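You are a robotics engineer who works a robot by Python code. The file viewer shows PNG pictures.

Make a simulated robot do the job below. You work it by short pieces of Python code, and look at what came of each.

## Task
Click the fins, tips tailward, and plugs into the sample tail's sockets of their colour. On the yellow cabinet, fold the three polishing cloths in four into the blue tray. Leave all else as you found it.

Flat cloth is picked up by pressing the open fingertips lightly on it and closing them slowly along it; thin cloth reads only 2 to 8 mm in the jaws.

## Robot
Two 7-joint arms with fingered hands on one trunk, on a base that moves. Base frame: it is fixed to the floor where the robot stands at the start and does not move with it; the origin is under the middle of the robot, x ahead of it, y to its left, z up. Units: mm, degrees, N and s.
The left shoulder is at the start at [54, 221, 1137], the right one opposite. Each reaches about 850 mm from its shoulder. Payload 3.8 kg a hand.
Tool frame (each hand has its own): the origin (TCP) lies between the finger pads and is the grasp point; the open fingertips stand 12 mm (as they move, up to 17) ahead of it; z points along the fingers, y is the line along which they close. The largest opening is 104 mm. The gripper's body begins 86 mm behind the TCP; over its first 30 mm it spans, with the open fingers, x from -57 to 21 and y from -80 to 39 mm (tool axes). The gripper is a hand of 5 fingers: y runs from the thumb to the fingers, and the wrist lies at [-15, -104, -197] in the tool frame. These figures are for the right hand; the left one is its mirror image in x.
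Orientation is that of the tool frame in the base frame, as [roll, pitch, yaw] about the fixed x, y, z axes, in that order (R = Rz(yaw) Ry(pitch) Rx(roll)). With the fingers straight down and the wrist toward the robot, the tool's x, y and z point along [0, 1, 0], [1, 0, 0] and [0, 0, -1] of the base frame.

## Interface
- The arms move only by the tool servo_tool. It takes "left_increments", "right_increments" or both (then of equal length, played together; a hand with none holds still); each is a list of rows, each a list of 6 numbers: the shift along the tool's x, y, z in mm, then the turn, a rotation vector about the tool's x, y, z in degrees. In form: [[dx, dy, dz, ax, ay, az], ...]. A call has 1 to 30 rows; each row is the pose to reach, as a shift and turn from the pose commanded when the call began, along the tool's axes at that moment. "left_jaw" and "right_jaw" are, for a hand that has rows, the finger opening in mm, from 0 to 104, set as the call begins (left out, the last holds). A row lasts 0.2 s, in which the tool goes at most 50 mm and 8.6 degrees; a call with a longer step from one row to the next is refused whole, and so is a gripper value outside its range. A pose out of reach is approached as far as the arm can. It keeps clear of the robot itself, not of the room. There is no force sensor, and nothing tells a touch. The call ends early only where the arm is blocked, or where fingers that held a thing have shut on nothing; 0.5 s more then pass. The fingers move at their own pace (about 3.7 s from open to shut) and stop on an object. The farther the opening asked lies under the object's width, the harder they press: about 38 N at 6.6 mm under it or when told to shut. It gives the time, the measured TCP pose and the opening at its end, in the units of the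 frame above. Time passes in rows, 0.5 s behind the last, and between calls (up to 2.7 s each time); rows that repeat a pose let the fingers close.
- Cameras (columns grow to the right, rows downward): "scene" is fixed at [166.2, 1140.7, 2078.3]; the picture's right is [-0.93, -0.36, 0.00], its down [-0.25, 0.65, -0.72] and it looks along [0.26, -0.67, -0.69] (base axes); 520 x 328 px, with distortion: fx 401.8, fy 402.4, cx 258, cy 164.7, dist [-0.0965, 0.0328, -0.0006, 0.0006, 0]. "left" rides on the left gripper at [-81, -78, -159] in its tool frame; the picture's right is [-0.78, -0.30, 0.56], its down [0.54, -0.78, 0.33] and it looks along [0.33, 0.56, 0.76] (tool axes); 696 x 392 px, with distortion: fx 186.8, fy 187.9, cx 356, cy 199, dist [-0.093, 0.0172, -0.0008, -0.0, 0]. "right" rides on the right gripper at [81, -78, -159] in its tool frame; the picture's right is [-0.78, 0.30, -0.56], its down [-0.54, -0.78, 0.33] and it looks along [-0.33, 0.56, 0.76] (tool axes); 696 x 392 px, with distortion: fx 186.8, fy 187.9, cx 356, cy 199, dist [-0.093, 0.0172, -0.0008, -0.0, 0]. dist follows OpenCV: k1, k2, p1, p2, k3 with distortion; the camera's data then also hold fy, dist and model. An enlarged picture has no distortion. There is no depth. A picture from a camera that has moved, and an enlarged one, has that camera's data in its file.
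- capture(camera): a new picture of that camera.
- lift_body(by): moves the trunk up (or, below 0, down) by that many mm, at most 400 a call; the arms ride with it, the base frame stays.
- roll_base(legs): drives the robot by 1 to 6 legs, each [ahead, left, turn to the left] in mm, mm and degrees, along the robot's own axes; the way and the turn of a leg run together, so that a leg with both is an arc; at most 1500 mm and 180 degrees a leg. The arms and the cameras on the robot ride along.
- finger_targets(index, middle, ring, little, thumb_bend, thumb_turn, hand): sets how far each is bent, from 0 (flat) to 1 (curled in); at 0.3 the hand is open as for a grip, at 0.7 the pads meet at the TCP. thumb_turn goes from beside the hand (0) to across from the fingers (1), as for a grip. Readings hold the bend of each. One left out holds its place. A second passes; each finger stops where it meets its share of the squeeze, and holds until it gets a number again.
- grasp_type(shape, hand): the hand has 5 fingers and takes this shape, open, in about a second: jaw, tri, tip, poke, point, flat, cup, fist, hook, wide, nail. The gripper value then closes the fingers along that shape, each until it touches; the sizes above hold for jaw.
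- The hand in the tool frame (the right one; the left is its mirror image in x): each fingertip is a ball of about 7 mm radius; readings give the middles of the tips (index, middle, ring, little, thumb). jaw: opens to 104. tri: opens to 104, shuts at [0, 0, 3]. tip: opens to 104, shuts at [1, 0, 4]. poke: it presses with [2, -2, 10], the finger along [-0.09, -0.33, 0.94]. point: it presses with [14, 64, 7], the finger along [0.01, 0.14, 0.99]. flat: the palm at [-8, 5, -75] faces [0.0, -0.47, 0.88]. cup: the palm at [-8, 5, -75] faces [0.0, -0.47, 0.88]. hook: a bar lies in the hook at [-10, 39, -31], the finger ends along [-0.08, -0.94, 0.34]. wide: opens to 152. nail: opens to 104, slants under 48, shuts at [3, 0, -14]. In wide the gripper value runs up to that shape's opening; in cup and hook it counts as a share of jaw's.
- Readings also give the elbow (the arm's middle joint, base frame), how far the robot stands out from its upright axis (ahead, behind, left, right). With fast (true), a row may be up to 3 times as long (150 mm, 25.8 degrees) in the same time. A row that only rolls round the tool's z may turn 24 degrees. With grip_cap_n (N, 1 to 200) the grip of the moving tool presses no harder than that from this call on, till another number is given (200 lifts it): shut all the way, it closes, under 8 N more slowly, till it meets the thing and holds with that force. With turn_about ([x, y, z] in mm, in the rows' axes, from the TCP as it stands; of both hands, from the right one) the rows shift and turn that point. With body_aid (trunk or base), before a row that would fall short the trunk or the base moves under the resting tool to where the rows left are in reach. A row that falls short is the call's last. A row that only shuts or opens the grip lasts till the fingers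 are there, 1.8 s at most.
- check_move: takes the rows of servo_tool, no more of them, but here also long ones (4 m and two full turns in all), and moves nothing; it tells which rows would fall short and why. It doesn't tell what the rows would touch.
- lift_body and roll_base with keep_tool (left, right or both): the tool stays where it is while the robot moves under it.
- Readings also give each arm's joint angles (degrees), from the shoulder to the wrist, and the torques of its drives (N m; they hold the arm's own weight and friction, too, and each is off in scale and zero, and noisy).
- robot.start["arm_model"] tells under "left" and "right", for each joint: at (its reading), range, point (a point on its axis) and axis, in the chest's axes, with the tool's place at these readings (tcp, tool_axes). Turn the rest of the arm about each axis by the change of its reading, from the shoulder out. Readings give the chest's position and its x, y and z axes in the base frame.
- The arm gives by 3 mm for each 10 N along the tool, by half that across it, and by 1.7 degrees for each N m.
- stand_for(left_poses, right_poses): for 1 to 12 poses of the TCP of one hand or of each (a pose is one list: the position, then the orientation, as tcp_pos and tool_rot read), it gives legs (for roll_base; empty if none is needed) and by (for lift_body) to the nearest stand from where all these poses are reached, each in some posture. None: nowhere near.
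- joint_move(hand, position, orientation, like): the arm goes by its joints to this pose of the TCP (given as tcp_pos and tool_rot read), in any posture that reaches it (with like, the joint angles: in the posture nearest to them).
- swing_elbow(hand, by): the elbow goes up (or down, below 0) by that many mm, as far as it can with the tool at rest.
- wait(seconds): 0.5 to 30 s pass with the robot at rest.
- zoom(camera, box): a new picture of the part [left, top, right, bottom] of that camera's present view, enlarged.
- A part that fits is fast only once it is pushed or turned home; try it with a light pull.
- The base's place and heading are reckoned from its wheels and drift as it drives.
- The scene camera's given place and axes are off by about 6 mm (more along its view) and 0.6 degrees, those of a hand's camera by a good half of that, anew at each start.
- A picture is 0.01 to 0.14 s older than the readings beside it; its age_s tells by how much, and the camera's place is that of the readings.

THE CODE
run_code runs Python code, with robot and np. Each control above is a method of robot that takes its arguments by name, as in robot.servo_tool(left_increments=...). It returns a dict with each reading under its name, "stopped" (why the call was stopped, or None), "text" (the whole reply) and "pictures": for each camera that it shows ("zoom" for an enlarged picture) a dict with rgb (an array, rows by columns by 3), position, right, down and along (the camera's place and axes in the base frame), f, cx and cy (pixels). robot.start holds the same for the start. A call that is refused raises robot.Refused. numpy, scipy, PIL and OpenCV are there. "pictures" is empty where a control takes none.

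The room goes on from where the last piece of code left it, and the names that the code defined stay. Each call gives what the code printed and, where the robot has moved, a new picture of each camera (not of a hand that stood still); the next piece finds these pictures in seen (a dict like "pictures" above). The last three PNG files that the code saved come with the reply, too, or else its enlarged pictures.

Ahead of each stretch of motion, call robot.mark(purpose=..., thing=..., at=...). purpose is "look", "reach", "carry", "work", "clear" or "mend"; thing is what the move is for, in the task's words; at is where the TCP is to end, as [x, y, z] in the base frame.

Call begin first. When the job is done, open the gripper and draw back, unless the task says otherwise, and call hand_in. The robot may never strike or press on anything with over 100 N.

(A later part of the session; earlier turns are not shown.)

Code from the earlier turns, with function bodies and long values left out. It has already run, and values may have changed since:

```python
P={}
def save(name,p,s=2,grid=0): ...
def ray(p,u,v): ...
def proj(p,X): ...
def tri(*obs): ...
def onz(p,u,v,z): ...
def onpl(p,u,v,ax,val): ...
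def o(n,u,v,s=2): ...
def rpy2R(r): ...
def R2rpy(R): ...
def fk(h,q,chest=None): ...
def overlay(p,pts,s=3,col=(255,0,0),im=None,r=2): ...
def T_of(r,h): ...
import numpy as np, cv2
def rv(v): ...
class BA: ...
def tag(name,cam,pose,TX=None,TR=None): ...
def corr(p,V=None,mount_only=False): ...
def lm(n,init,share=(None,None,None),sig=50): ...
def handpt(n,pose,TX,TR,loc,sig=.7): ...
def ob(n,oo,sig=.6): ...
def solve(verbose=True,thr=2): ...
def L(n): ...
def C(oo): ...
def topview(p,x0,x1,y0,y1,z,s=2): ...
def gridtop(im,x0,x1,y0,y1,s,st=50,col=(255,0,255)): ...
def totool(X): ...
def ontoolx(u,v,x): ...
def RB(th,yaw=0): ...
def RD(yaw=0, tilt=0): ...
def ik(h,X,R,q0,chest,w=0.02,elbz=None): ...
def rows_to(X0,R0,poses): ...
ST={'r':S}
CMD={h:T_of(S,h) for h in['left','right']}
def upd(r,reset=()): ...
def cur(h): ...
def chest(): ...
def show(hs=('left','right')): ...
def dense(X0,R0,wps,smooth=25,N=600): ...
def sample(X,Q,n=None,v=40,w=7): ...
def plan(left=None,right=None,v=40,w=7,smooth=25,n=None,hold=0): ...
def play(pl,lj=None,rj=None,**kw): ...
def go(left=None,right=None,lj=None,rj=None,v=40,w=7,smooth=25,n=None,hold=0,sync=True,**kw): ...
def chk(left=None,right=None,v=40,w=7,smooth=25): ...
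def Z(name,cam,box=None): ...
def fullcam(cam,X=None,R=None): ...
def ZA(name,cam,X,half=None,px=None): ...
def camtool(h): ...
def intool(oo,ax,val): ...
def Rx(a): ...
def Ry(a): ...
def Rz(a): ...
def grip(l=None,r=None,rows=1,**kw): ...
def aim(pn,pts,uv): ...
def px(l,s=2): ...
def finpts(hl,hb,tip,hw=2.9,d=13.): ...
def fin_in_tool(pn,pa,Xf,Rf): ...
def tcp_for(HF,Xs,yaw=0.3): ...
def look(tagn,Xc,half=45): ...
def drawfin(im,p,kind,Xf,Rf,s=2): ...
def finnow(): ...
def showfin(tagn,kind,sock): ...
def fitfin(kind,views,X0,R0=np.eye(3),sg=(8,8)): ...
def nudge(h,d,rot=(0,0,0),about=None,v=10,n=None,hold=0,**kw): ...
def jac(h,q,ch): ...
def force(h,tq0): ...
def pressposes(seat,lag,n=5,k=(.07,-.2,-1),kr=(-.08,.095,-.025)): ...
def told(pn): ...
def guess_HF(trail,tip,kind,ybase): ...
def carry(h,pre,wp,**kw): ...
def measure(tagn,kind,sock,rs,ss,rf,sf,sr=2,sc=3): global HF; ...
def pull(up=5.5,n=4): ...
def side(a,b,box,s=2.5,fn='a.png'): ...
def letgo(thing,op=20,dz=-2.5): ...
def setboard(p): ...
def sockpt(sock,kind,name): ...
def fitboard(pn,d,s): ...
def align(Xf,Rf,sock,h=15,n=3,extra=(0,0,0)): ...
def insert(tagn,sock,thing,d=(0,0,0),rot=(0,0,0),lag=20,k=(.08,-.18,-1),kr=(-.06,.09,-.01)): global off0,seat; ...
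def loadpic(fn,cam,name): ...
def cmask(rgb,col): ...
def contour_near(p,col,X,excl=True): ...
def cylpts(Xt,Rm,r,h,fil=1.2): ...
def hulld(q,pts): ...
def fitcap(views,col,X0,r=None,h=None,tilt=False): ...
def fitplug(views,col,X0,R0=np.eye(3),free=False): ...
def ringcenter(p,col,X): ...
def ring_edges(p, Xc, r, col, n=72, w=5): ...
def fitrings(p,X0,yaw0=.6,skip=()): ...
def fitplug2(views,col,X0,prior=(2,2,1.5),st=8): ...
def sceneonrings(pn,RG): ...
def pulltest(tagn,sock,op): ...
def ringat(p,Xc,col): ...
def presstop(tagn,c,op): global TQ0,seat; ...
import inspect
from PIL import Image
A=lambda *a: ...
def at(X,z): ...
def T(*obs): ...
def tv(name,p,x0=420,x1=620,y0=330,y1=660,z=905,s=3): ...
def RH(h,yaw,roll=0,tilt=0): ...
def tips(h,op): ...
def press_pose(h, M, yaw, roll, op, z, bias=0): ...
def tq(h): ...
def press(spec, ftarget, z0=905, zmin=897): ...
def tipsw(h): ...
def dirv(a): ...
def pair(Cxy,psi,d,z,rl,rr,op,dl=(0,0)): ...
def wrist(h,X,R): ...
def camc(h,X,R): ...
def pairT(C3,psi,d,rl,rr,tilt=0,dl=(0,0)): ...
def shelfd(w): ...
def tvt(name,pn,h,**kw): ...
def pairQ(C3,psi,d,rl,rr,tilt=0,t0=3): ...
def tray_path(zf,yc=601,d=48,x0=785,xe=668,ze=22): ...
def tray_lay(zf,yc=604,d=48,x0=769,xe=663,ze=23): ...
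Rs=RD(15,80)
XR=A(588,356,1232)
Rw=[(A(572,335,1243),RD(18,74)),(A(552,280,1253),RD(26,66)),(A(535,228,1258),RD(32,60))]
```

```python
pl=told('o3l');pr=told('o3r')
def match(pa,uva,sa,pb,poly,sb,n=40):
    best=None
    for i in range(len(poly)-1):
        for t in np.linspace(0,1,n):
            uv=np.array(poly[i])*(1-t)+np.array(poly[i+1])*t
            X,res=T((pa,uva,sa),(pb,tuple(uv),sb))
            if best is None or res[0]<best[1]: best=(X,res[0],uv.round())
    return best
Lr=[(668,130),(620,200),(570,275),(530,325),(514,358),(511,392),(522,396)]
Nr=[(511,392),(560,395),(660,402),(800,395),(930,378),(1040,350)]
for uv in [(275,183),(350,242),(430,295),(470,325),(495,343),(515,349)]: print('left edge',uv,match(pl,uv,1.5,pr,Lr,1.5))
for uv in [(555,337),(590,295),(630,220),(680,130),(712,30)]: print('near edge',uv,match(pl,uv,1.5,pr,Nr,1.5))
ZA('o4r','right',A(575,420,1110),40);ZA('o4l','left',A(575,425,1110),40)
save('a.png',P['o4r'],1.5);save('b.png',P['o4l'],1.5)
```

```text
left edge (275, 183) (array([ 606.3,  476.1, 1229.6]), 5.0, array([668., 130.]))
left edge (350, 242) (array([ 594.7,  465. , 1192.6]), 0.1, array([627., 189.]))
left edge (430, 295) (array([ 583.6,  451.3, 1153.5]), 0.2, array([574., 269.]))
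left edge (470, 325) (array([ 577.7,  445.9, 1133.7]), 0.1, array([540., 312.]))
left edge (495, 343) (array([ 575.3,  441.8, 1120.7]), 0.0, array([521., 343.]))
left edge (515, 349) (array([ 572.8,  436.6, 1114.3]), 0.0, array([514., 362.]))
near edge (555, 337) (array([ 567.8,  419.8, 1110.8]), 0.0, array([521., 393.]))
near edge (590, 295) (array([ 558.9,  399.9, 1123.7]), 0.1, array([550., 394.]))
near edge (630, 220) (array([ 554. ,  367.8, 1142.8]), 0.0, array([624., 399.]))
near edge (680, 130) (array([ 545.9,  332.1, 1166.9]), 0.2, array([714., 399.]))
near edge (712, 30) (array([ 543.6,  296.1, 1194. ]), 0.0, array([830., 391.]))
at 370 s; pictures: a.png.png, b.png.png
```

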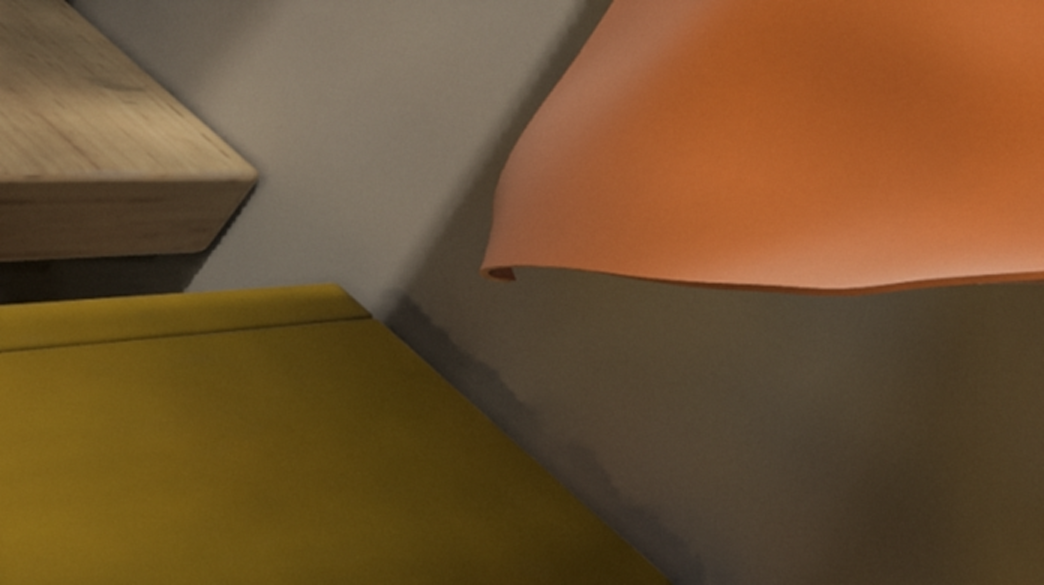

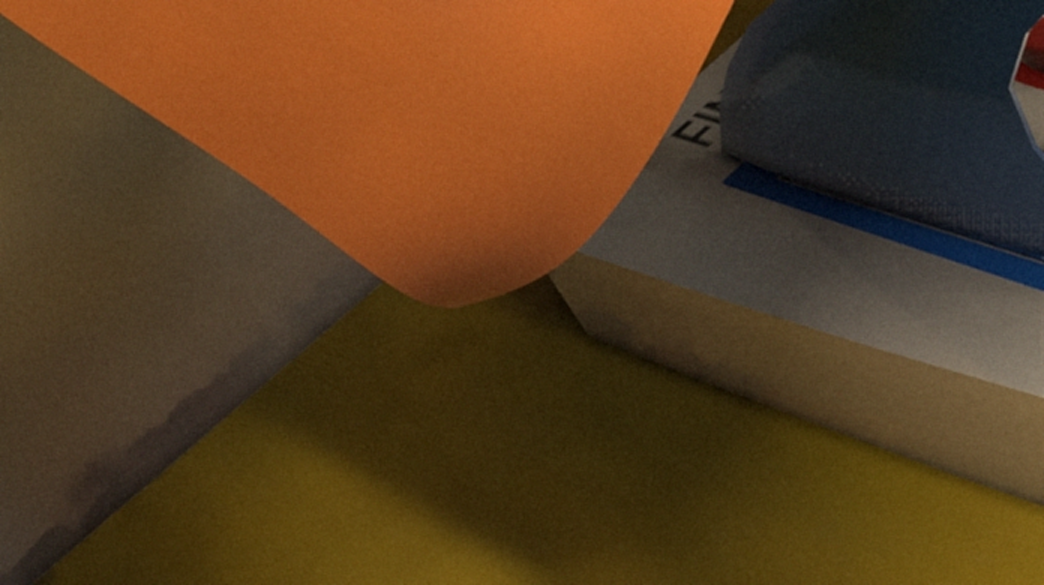

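```python
def RT(zd,yd):
    z=np.array(zd,float);z/=np.linalg.norm(z);y=np.array(yd,float);y-=z*(y@z);y/=np.linalg.norm(y)
    return np.column_stack([np.cross(y,z),y,z])
Rk=RT((0.26,-0.97,0.0),(-0.55,-0.15,0.82))
Pk=A(575,433,1136);e2=A(-0.2,-0.82,0.52)
Xk=Pk-3.5*Rk[:,2]
print(wrist('left',Xk,Rk).round(),camc('left',Xk,Rk).round(),wrist('left',Xk-55*e2,Rk).round(),camc('left',Xk-55*e2,Rk).round())
ch=chest()
for dz in (-130,-180):
    q=np.array(ST['r']['left_joint angles'])
    c2=(ch[0]+A(0,0,dz),ch[1])
    for X,R in [(A(560,520,1140),RT((0.55,-0.75,-0.3),(0,-0.3,0.9))),(Xk-55*e2,Rk),(Xk,Rk)]:
        oo=ik('left',X,R,q,c2);q=np.array(oo[0]);print(dz,q.round(),round(oo[1],2),oo[2][3].round())
```

```text
[ 592.  645. 1059.] [ 508.  596. 1019.] [ 603.  690. 1031.] [519. 641. 991.]
-130 [ 36.  45. -46. 102.  -1.  23.  50.] 0.02 [ 193.  911. 1085.]
-130 [ 55.  16. -54.  43.  -9.  85.  36.] 0.05 [ 293.  775. 1100.]
-130 [ 55.  15. -54.  53.  -9.  76.  36.] 0.01 [ 292.  773. 1098.]
-180 [ 43.  48. -48. 106.   0.  18.  56.] 0.02 [ 205.  921. 1059.]
-180 [ 57.  20. -54.  53.  -7.  78.  40.] 0.04 [ 293.  796. 1061.]
-180 [ 57.  19. -54.  60.  -8.  70.  40.] 0.0 [ 296.  789. 1062.]
at 370 s; pictures: none, as the robot has not moved
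```

```python
robot.mark(purpose='reach',thing='orange polishing cloth, left corner',at=[574,436,1136])
upd(robot.lift_body(by=-160,keep_tool='right'),['left','right'])
show(['left','right'])
Lw=[(A(560,510,1125),RT((0.5,-0.8,-0.25),(-0.2,-0.4,0.9))),(Xk-48*e2,Rk)]
chk(left=Lw)
go(left=Lw,lj=44,v=22,w=8)
show(['left','right'])
ZA('o4r','right',A(575,440,1125),70);ZA('o4l','left',A(575,440,1125),60);ZA('o4s','scene',A(575,440,1125),70)
save('a.png',P['o4r'],1.5);save('b.png',P['o4l'],1.5);save('c.png',P['o4s'],2)
```

```text
t 373.3 stopped None base [37.3, 496.8, 0.4] chest [30.2, 496.1, 1218.3] [0.9972, 0.0056, -0.0746]
left [529.2, 545.1, 1136.8] [130.0, 0.1, 64.8] open 44.4 tri q [25.8, 34.3, -28.1, 138.0, 8.6, -52.4, 34.3] elb [183.2, 872.0, 994.0] 
   cmd-meas [0. 0. 0.] [0. 0. 0.] tq [8.62, 2.43, 3.85, 3.74, -0.86, 0.91, 0.07]
right [534.2, 228.0, 1259.3] [119.8, 0.2, 121.9] open 0.0 tri q [-17.3, 72.1, 39.4, 125.8, -73.7, 16.9, 160.6] elb [67.9, -8.1, 1140.0] 
   cmd-meas [0. 0. 0.] [0. 0. 0.] tq [8.57, 8.5, 7.43, 0.97, 0.32, -0.66, 0.01]
13 rows: every row is in reach
t 376.6 stopped None base [37.3, 496.8, 0.4] chest [30.0, 496.4, 1218.4] [0.9972, 0.0056, -0.0743]
left [584.6, 477.0, 1110.3] [90.0, -34.9, 15.1] open 44.0 tri q [64.3, 26.9, -68.8, 60.8, 7.0, 74.9, 31.1] elb [310.0, 825.9, 1089.0] 
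   cmd-meas [-0.9 -1.3  0.7] [-0.   0.1 -0.1] tq [16.24, 0.56, 6.21, 2.4, 1.38, 0.31, 0.15]
right [534.4, 228.4, 1258.2] [119.8, 0.2, 121.9] open 0.0 tri q [-17.3, 72.1, 39.1, 125.8, -73.6, 16.8, 160.4] elb [67.9, -8.1, 1140.0] 
   cmd-meas [-0.2 -0.4  1.1] [0. 0. 0.] tq [8.64, 7.69, 7.51, 1.1, 0.29, -0.6, 0.01]
at 377 s; pictures: scene, left, a.png.png, b.png.png, c.png.png
```

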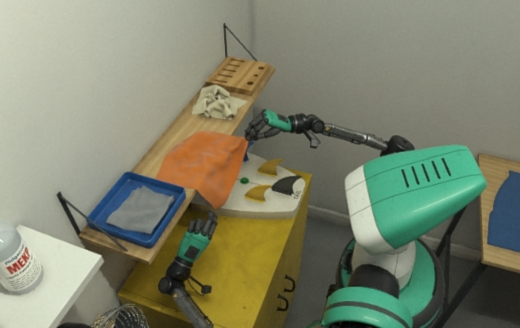

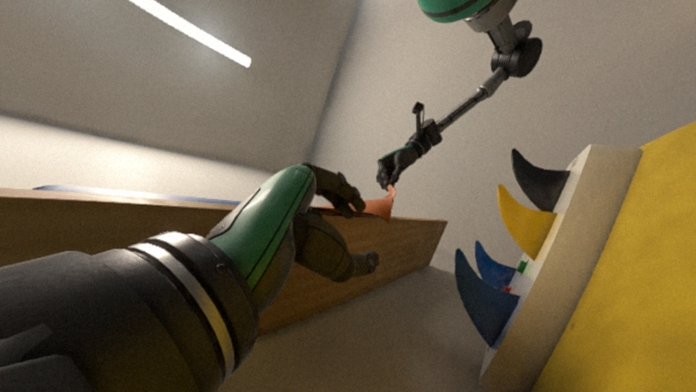

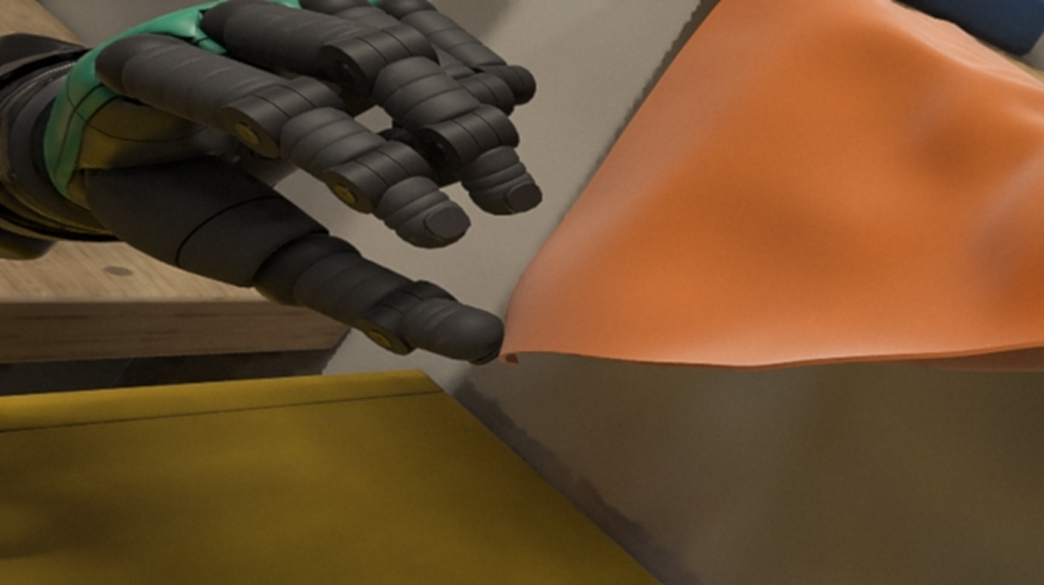

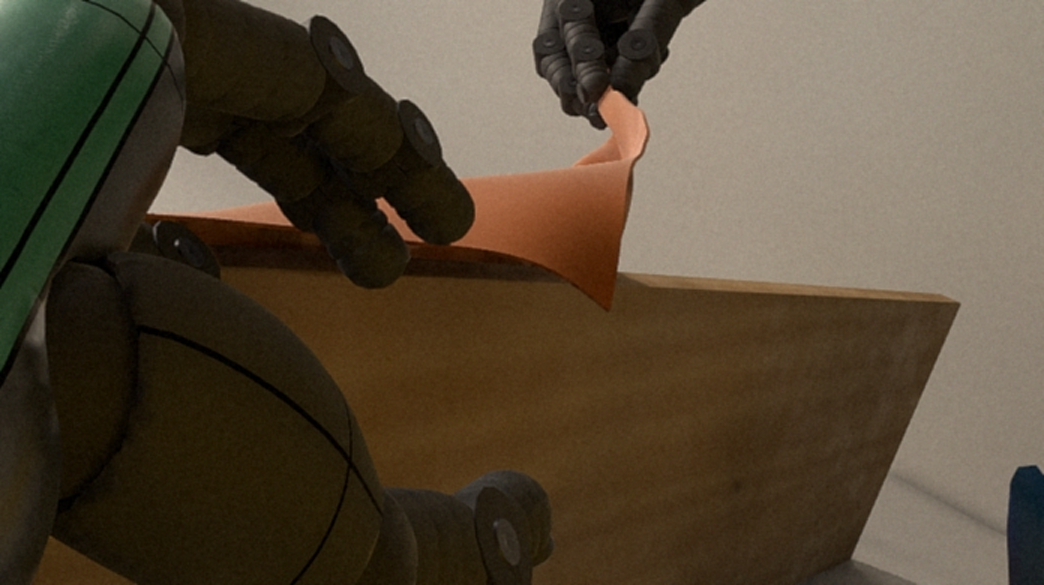

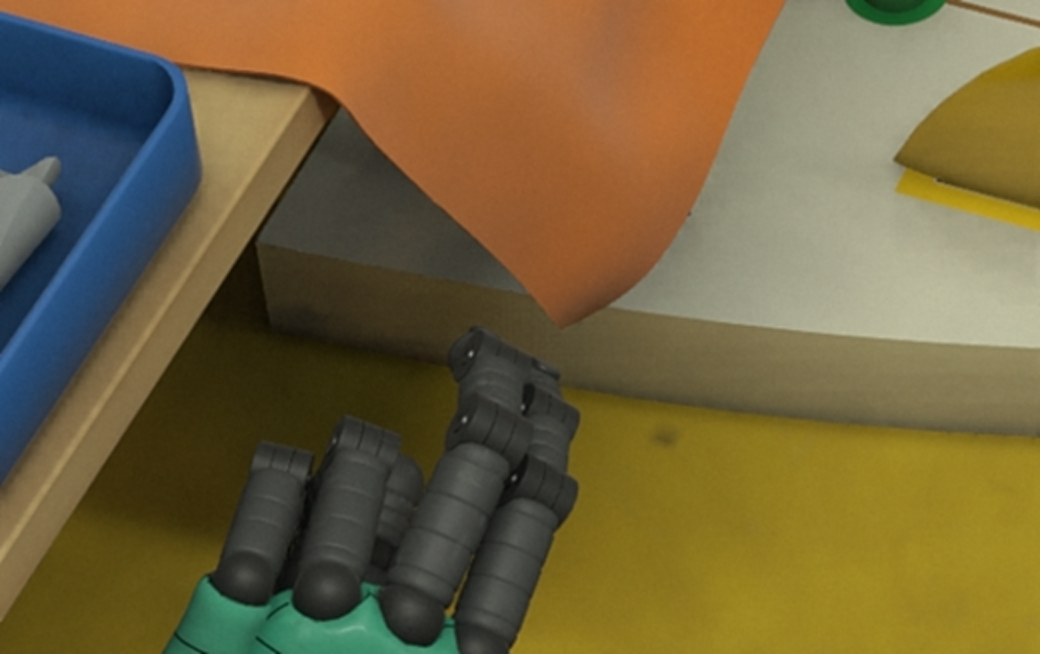

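```python
pl=told('o4l');pr=told('o4r');ps=corr('o4s')
print('tip',T((pl,(609,311),1.5),(pr,(517,362),1.5)),T((pl,(609,311),1.5),(ps,(560,328),2)))
for uv in [(555,272),(500,252),(430,246)]: print(uv,match(pl,uv,1.5,ps,[(560,328),(520,280),(470,230),(400,165),(340,103)],2))
def tipsat(h,X,R,op): return [X+R@t for t in tips(h,op)]
pts=tipsat('left',Xk,Rk,44)+[Xk+3.5*Rk[:,2]]
print(np.round(pts,1),tipsw('left'))
for nm,p,s in [('a.png',pl,1.5),('b.png',pr,1.5),('c.png',ps,2)]:
    im=overlay(p,pts,s,(0,255,255),None,4);im=overlay(p,list(tipsw('left')),s,(0,255,0),im,3)
    (im if hasattr(im,'save') else Image.fromarray(im)).save(nm)
```

```text
tip (array([ 572.3,  431.1, 1106. ]), [2.1, 2.1]) (array([ 572.5,  427.8, 1109.8]), [1.2, 1.2])
(555, 272) (array([ 569.8,  434.1, 1121.9]), 0.1, array([552., 318.]))
(500, 252) (array([ 570. ,  439.1, 1133.4]), 0.1, array([539., 303.]))
(430, 246) (array([ 575.2,  443.1, 1149.2]), 0.0, array([510., 270.]))
[[ 552.1  426.1 1154.7]
 [ 566.3  430.  1164.9]
 [ 590.8  437.9 1112.2]
 [ 575.   433.  1136. ]] [[ 563.   466.7 1129.6]
 [ 576.   470.8 1139.7]
 [ 602.3  479.  1086.1]]
at 377 s; pictures: a.png, b.png, c.png
```

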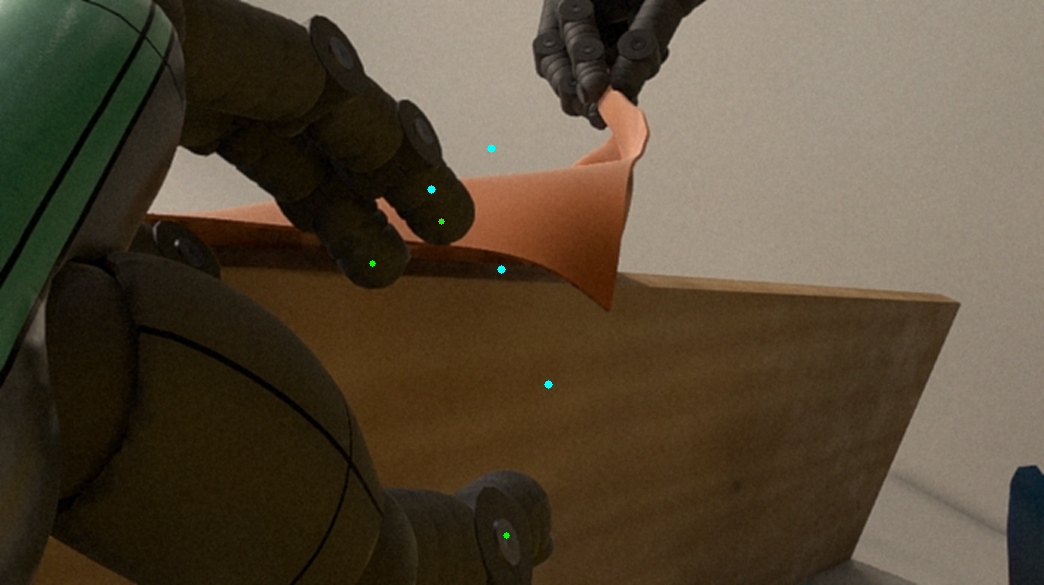

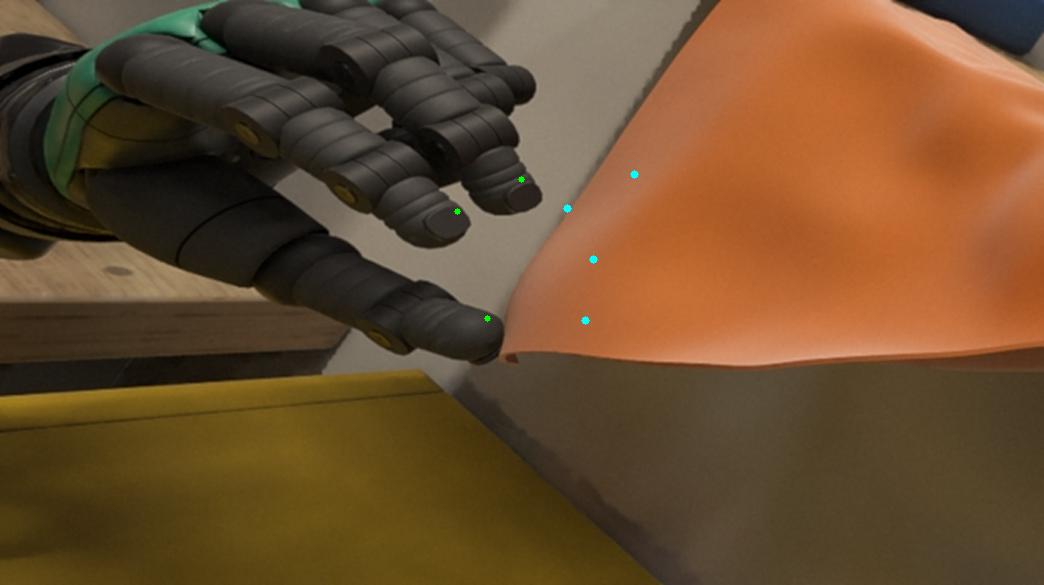

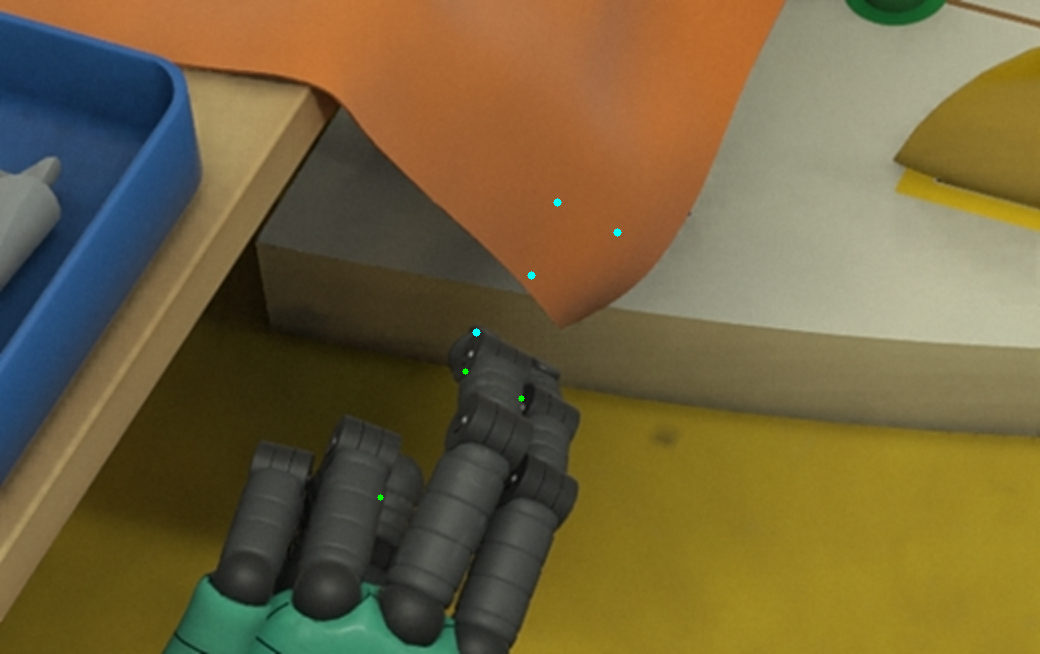

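```python
Pk=A(568,427,1131);Xk=Pk-3.5*Rk[:,2]
go(left=[(Xk-22*e2+A(2,0,0),Rk),(Xk,Rk)],v=13)
play({'left':[(Xk,Rk)]*2},lj=0,grip_cap_n=15)
print(ST['r']['left_opening'],ST['r']['left_fingertips'])
ZA('o4r','right',Pk,50);ZA('o4l','left',Pk,45);ZA('o4s','scene',Pk,55)
save('a.png',P['o4r'],1.5);save('b.png',P['o4l'],1.5);save('c.png',P['o4s'],2)
```

```text
0.0 [[-9.7, 1.2, 4.2], [9.4, 3.1, 5.7], [25.2, -6.7, -60.9], [36.0, -7.6, -67.1], [0.2, -9.3, 4.0]]
at 381 s; pictures: scene, left, a.png.png, b.png.png, c.png.png
```

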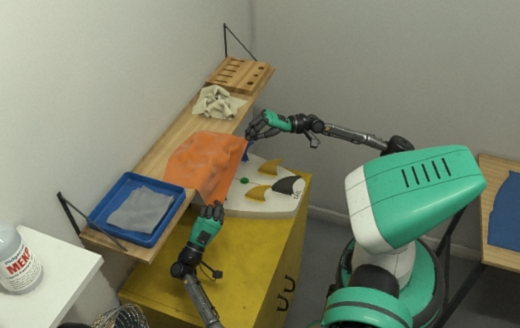

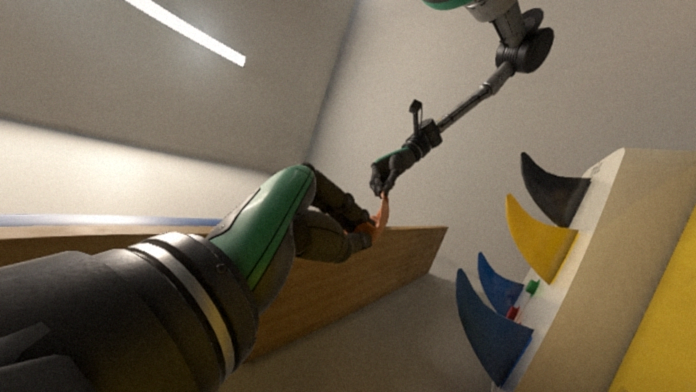

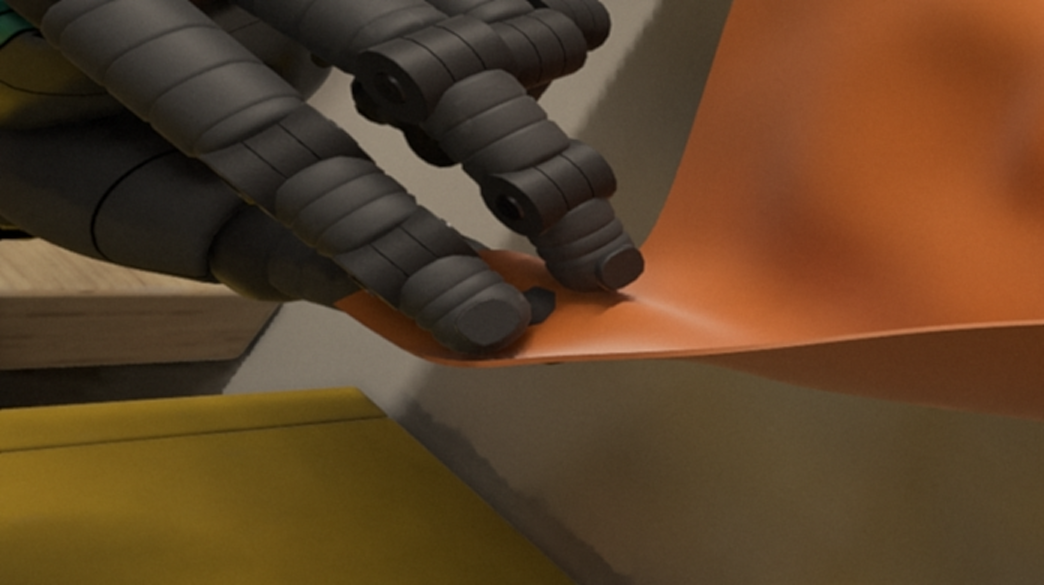

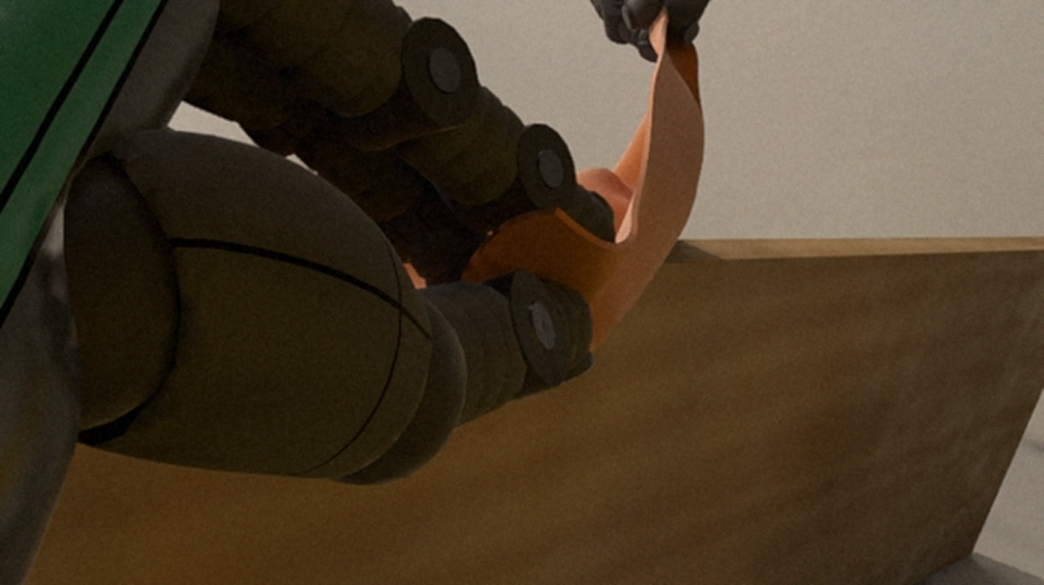

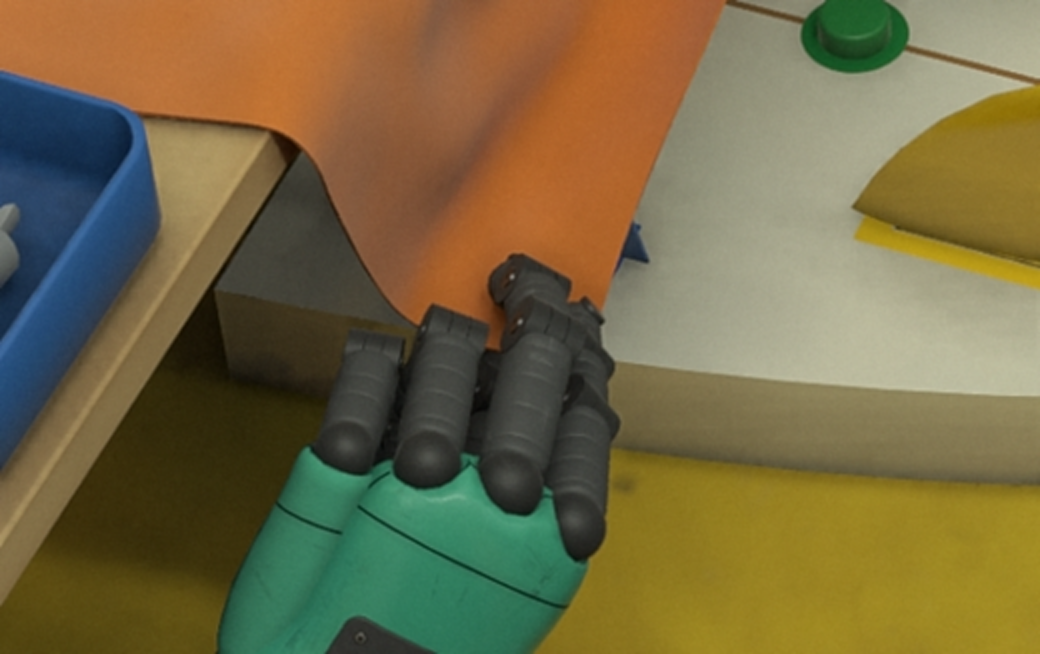

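```python
robot.mark(purpose='carry',thing='orange polishing cloth',at=[420,480,1320])
Lw=[(A(535,440,1150),RT((0.5,-0.85,-0.15),(-0.3,-0.3,0.9))),(A(505,460,1195),RD(-48,68)),(A(490,470,1240),RD(-36,50))]
Rw=[(A(520,232,1256),RD(31,56)),(A(503,236,1252),RD(30,52)),(A(490,240,1245),RD(30,48))]
chk(left=Lw,right=Rw)
pl_=plan(left=Lw,right=Rw,v=20,w=7)
D=[np.linalg.norm(a[0]-b[0]) for a,b in zip(pl_['left'],pl_['right'])];print(np.round(D))
if max(D)<241:
    play(pl_)
    upd(robot.lift_body(by=75),['left','right'])
    show(['left','right'])
```

```text
13 rows: every row is in reach
[240. 238. 236. 234. 232. 231. 230. 230. 230. 229. 229. 230. 230.]
t 387.1 stopped None base [38.9, 495.0, 0.3] chest [15.1, 496.4, 1294.7] [0.9997, 0.0056, -0.0233]
left [489.9, 470.0, 1313.7] [130.2, 0.2, 53.9] open 0.0 tri q [43.4, 20.4, -31.0, 134.3, 23.1, -67.3, 26.8] elb [259.0, 806.0, 1103.8] 
   cmd-meas [0. 0. 0.] [0. 0. 0.] tq [10.87, -1.17, 3.92, 1.8, -0.61, 0.79, 0.04]
right [489.8, 240.4, 1318.4] [131.9, 0.0, 119.9] open 0.0 tri q [25.9, 23.7, 26.4, 132.1, -114.9, 80.9, 169.9] elb [190.0, 147.0, 1067.0] 
   cmd-meas [0. 0. 0.] [0. 0. 0.] tq [12.36, 5.03, 0.97, 3.07, 0.33, -0.58, 0.08]
at 387 s; pictures: scene, right, left
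```

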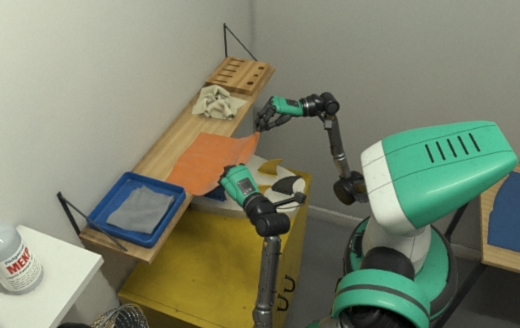

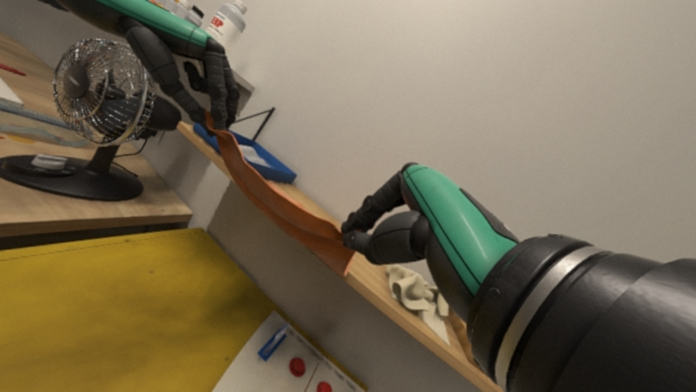

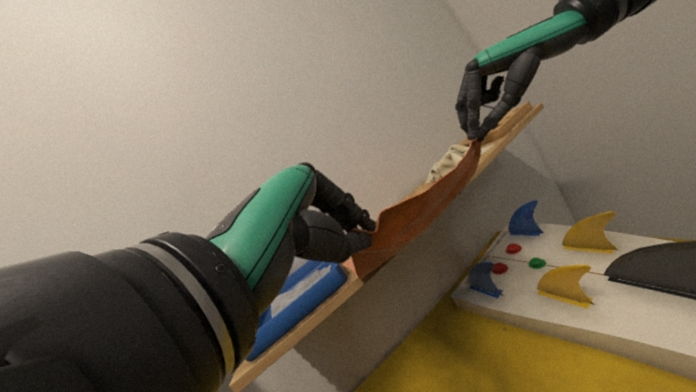

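```python
def cm(h,poses):
    X0,R0=CMD[h]
    rows=rows_to(X0,R0,poses) if False else None
    return None
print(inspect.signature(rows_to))
from scipy.spatial.transform import Rotation as Rot
def rowsof(h,poses):
    X0,R0=CMD[h]
    return [list(map(float,np.r_[R0.T@(X-X0),np.degrees(Rot.from_matrix(R0.T@R).as_rotvec())])) for X,R in poses]
def cmv(**kw):
    r=robot.check_move(**{h+'_increments':rowsof(h,p) for h,p in kw.items()});return r['text']
for h in ('left','right'): CMD[h]=cur(h)
tgt=[(A(430,300,1330),RD(25,30)),(A(400,440,1250),RD(0,15)),(A(390,470,1160),RD(-5,10)),(A(560,356,975),RD(-5,15)),(A(410,460,918),RD(0,10))]
print(cmv(right=tgt))
```

```text
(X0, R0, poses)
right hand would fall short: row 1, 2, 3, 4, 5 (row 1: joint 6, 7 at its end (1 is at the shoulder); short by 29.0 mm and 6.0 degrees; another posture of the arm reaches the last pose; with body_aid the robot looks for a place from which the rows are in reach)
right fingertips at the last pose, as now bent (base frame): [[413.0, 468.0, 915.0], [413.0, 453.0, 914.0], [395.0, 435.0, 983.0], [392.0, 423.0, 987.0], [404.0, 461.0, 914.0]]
at 388 s; pictures: scene
```

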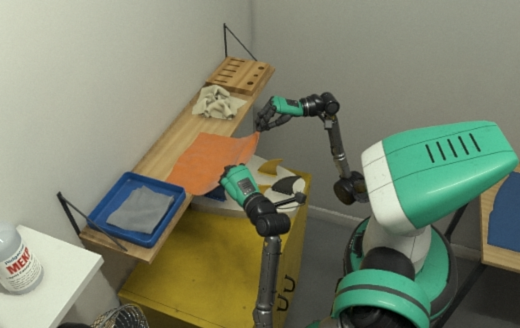

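```python
XR0=CMD['right'][0]
res=[]
for t1,y1,t2,y2 in [(75,25,85,10),(80,30,95,15),(70,20,75,0),(85,35,100,25),(65,15,70,-10),(90,20,105,5)]:
    path=[(XR0,RD(y1,t1)),(XR0,RD(y2,t2)),(XR0,RD(-10,t2-15)),(XR0+A(-10,15,0),RD(-12,45)),(XR0+A(-30,40,5),RD(0,25))]
    txt=cmv(right=path+tgt[1:])
    print((t1,y1,t2,y2),txt.split('\n')[0][:170])
```

```text
(75, 25, 85, 10) right hand would fall short: row 3, 4, 5, 6, 7, 8, 9 (row 3: joint 4 at its end (1 is at the shoulder); short by 2.0 mm and 23.0 degrees; another posture of the arm reach
(80, 30, 95, 15) right hand would fall short: row 3, 4, 5, 6, 7, 8, 9 (row 3: joint 4 at its end (1 is at the shoulder); short by 0.0 mm and 16.0 degrees; another posture of the arm reach
(70, 20, 75, 0) right hand would fall short: row 2, 3, 4, 5, 6, 7, 8, 9 (row 2: joint 4 at its end (1 is at the shoulder); short by 2.0 mm and 16.0 degrees; another posture of the arm re
(85, 35, 100, 25) right hand would fall short: row 3, 4, 5, 6, 7, 8, 9 (row 3: the arm would meet the robot's body; short by 0.0 mm and 13.0 degrees; another posture of the arm reaches the
(65, 15, 70, -10) right hand would fall short: row 2, 3, 4, 5, 6, 7, 8, 9 (row 2: joint 4 at its end (1 is at the shoulder); short by 2.0 mm and 26.0 degrees; another posture of the arm re
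(90, 20, 105, 5) right hand would fall short: row 4, 5, 6, 7, 8 (row 4: joint 4 at its end (1 is at the shoulder); short by 19.0 mm and 46.0 degrees; another posture of the arm reaches th
at 388 s; pictures: scene
```

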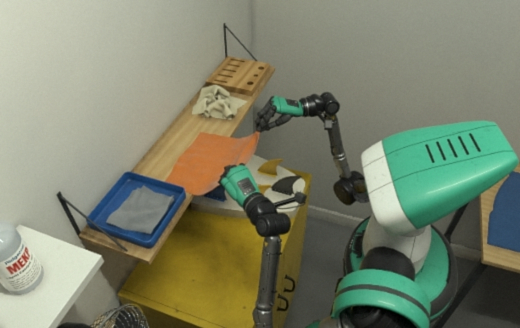

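```python
def chkr(path):
    txt=cmv(right=path);l=txt.split('\n')[0]
    return l[:150]
for Xf in [A(560,270,1300),A(580,270,1290)]:
  for t1,y1,t2,y2,t3,y3 in [(70,30,88,22,80,0),(75,32,100,22,85,0),(65,25,78,12,65,-8),(80,30,105,10,80,-10)]:
    path=[((XR0+Xf)/2,RD(y1,t1)),(Xf,RD(y2,t2)),(Xf,RD(y3,t3)),(Xf+A(-25,0,15),RD(-5,45)),(A(480,275,1330),RD(5,20))]
    print(Xf,(t1,y1,t2,y2,t3,y3),chkr(path+tgt[1:]))
```

```text
[ 560.  270. 1300.] (70, 30, 88, 22, 80, 0) right hand would fall short: row 4, 5, 6, 7, 8, 9 (row 4: the arm would meet the robot's body; short by 26.0 mm and 33.0 degrees; another posture of t
[ 560.  270. 1300.] (75, 32, 100, 22, 85, 0) every row is in reach
[ 560.  270. 1300.] (65, 25, 78, 12, 65, -8) right hand would fall short: row 3, 4, 5, 6, 7, 8, 9 (row 3: joint 5 at its end (1 is at the shoulder); short by 0.0 mm and 10.0 degrees; another post
[ 560.  270. 1300.] (80, 30, 105, 10, 80, -10) every row is in reach
[ 580.  270. 1290.] (70, 30, 88, 22, 80, 0) right hand would fall short: row 4, 5, 6, 7, 8, 9 (row 4: the arm would meet the robot's body; short by 27.0 mm and 34.0 degrees; another posture of t
[ 580.  270. 1290.] (75, 32, 100, 22, 85, 0) every row is in reach
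[ 580.  270. 1290.] (65, 25, 78, 12, 65, -8) right hand would fall short: row 3, 4, 5, 6, 7, 8, 9 (row 3: joint 5 at its end (1 is at the shoulder); short by 0.0 mm and 10.0 degrees; another post
[ 580.  270. 1290.] (80, 30, 105, 10, 80, -10) right hand would fall short: row 2 (row 2: the arm would meet the robot's body; short by 3.0 mm and 2.0 degrees; another posture of the arm reaches th
at 388 s; pictures: scene
```

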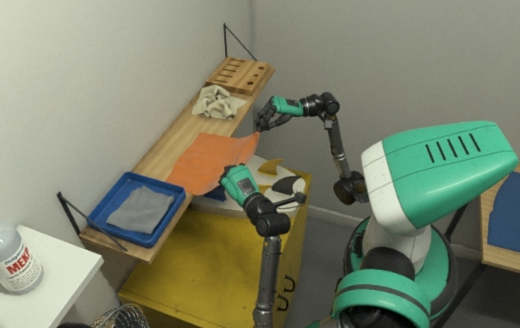

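```python
robot.mark(purpose='mend',thing='right wrist posture, holding the orange cloth',at=[535,270,1315])
Xf=A(565,270,1298)
path=[((XR0+Xf)/2,RD(32,75)),(Xf,RD(22,101)),(Xf,RD(0,86)),(Xf+A(-25,0,15),RD(-5,45))]
pl_=plan(right=path,v=30,w=8,smooth=5)
print(len(pl_['right']))
txt=chkr(pl_['right']+[(A(480,275,1330),RD(5,20))]+tgt[1:3]);print(txt)
if txt.startswith('every'):
    play(pl_)
    show(['left','right'])
```

```text
17
every row is in reach
t 391.3 stopped None base [39.0, 495.0, 0.3] chest [15.6, 496.4, 1294.6] [0.9997, 0.0056, -0.0238]
left [490.3, 470.0, 1314.8] [130.2, 0.1, 53.9] open 0.0 tri q [43.7, 20.3, -31.0, 134.3, 23.2, -67.4, 26.8] elb [260.0, 806.0, 1105.1] 
   cmd-meas [-0.4  0.  -1.1] [-0.1  0.1  0. ] tq [11.24, -0.46, 4.39, 1.99, -0.66, 0.85, 0.04]
right [541.0, 269.7, 1312.7] [135.3, 0.2, 84.8] open 0.0 tri q [41.4, 49.5, -17.1, 137.0, 16.8, -82.8, 45.6] elb [206.0, 60.0, 1162.1] 
   cmd-meas [-1.   0.3  0.3] [ 0.2 -0.3  0.2] tq [13.38, 3.42, 5.29, 1.35, -0.49, 0.71, 0.01]
at 392 s; pictures: scene, right
```

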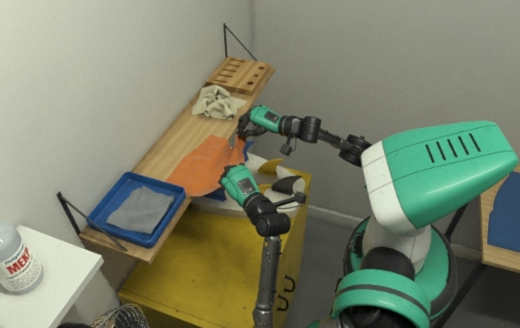

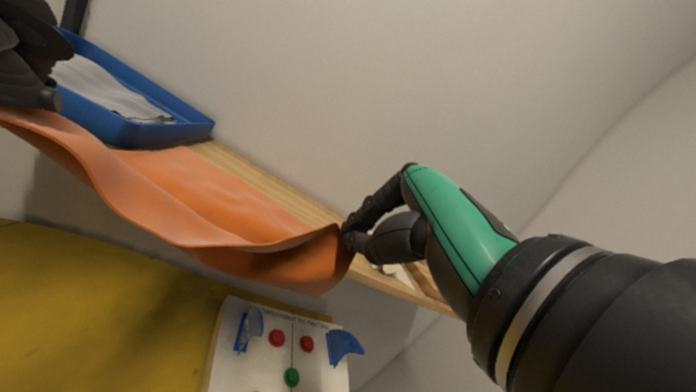

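```python
def cpair(C3,psi,d,t,ys=25,roll=0,dl=(0,0,0)):
    n=np.append(dirv(psi+90),0)
    return (np.array(C3,float)+d*n+np.array(dl,float),RH('left',psi-ys,roll,t)),(np.array(C3,float)-d*n,RH('right',psi+ys,roll,t))
al=-35;u=dirv(al);v_=dirv(al+90);Nn=A(468,552)
def uz(s,z,lat=0): return np.append(Nn+s*u+lat*v_,z)
W1=[cpair((480,368,1330),0,114,32,20),cpair((430,390,1335),0,116,18,22),cpair((420,470,1320),-15,116,12)]
W2=[cpair(uz(-35,1240),al,116,10),cpair(uz(-35,1172),al,116,6),cpair(uz(-5,1120),al,116,6),cpair(uz(95,1035),al,116,12),cpair(uz(203,978),al,116,20)]
W=W1+W2
print(cmv(left=[w[0] for w in W],right=[w[1] for w in W]))
for w in W2: print(w[0][0].round(),w[1][0].round(),wrist('left',*w[0]).round(),wrist('right',*w[1]).round(),shelfd(wrist('left',*w[0])).round())
```

```text
every row is in reach
left fingertips at the last pose, as now bent (base frame): [[694.0, 523.0, 976.0], [713.0, 531.0, 975.0], [710.0, 565.0, 1040.0], [719.0, 575.0, 1044.0], [699.0, 537.0, 973.0]]
right fingertips at the last pose, as now bent (base frame): [[573.0, 348.0, 975.0], [569.0, 333.0, 974.0], [538.0, 320.0, 1039.0], [532.0, 309.0, 1043.0], [563.0, 342.0, 973.0]]
[ 506.  667. 1240.] [ 373.  477. 1240.] [ 451.  793. 1416.] [ 236.  486. 1416.] 240.0
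[ 506.  667. 1172.] [ 373.  477. 1172.] [ 457.  782. 1357.] [ 248.  484. 1357.] 194.0
[ 530.  650. 1120.] [ 397.  460. 1120.] [ 481.  765. 1305.] [ 273.  467. 1305.] 144.0
[ 612.  593. 1035.] [ 479.  402. 1035.] [ 554.  724. 1206.] [ 336.  412. 1206.] 51.0
[701. 531. 978.] [568. 341. 978.] [ 631.  681. 1128.] [ 403.  354. 1128.] 85.0
at 392 s; pictures: scene
```

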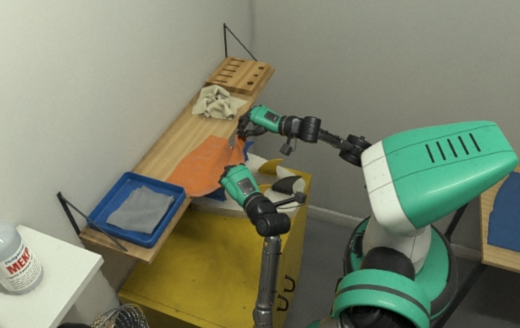

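```python
robot.mark(purpose='carry',thing='orange polishing cloth',at=[440,572,1240])
def cpair2(C3,psi,d,t,yl=-15,yr=25,dl=(0,0,0),rl=0,rr=0):
    n=np.append(dirv(psi+90),0)
    return (np.array(C3,float)+d*n+np.array(dl,float),RH('left',psi+yl,rl,t)),(np.array(C3,float)-d*n,RH('right',psi+yr,rr,t))
W1=[cpair2((485,368,1330),0,113,32,-28,12),cpair2((430,390,1335),0,116,18,-22,22),cpair2((425,470,1320),-15,116,14,-18),cpair2(uz(-35,1250),al,116,12)]
pl_=plan(left=[w[0] for w in W1],right=[w[1] for w in W1],v=24,w=7)
D=[np.linalg.norm(a[0]-b[0]) for a,b in zip(pl_['left'],pl_['right'])];print(np.round(D))
txt=cmv(**pl_);print(txt[:200])
if txt.startswith('every') and max(D)<236:
    play(pl_)
    show(['left','right'])
    M=uz(-35,1130)
    ZA('h2l','left',M,170);ZA('h2r','right',M,170);ZA('h2s','scene',M,170)
    save('a.png',P['h2s'],2);save('b.png',P['h2l'],1.5);save('c.png',P['h2r'],1.5)
```

```text
[209. 213. 220. 225. 227. 228. 229. 229. 229. 229. 229. 228. 228. 229. 230. 231. 232.]
every row is in reach
left fingertips at the last pose, as now bent (base frame): [[499.0, 659.0, 1248.0], [516.0, 670.0, 1246.0], [513.0, 696.0, 1314.0], [521.0, 706.0, 1319.0], [501.0, 673.0, 1246.0
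t 395.8 stopped None base [39.0, 495.0, 0.3] chest [15.5, 496.3, 1294.8] [0.9997, 0.0056, -0.0236]
left [506.1, 666.6, 1251.0] [167.7, -0.3, 40.0] open 0.0 tri q [52.6, 43.5, -16.1, 111.9, 79.3, -89.9, -5.4] elb [239.8, 914.0, 1180.0] 
   cmd-meas [-0.2  0.5 -1. ] [0.  0.4 0. ] tq [12.33, 4.9, 5.15, 1.31, -0.43, 0.62, 0.04]
right [374.5, 476.9, 1249.8] [167.8, 0.2, 80.0] open 0.0 tri q [109.4, 26.6, -76.8, 133.2, 70.1, -114.8, 107.3] elb [315.0, 172.1, 1386.1] 
   cmd-meas [-1.7  0.2  0.2] [ 0.2  0.2 -0. ] tq [14.18, 1.26, 6.48, -1.62, -0.3, -0.19, -0.06]
at 398 s; pictures: scene, right, left, a.png.png, b.png.png, c.png.png
```

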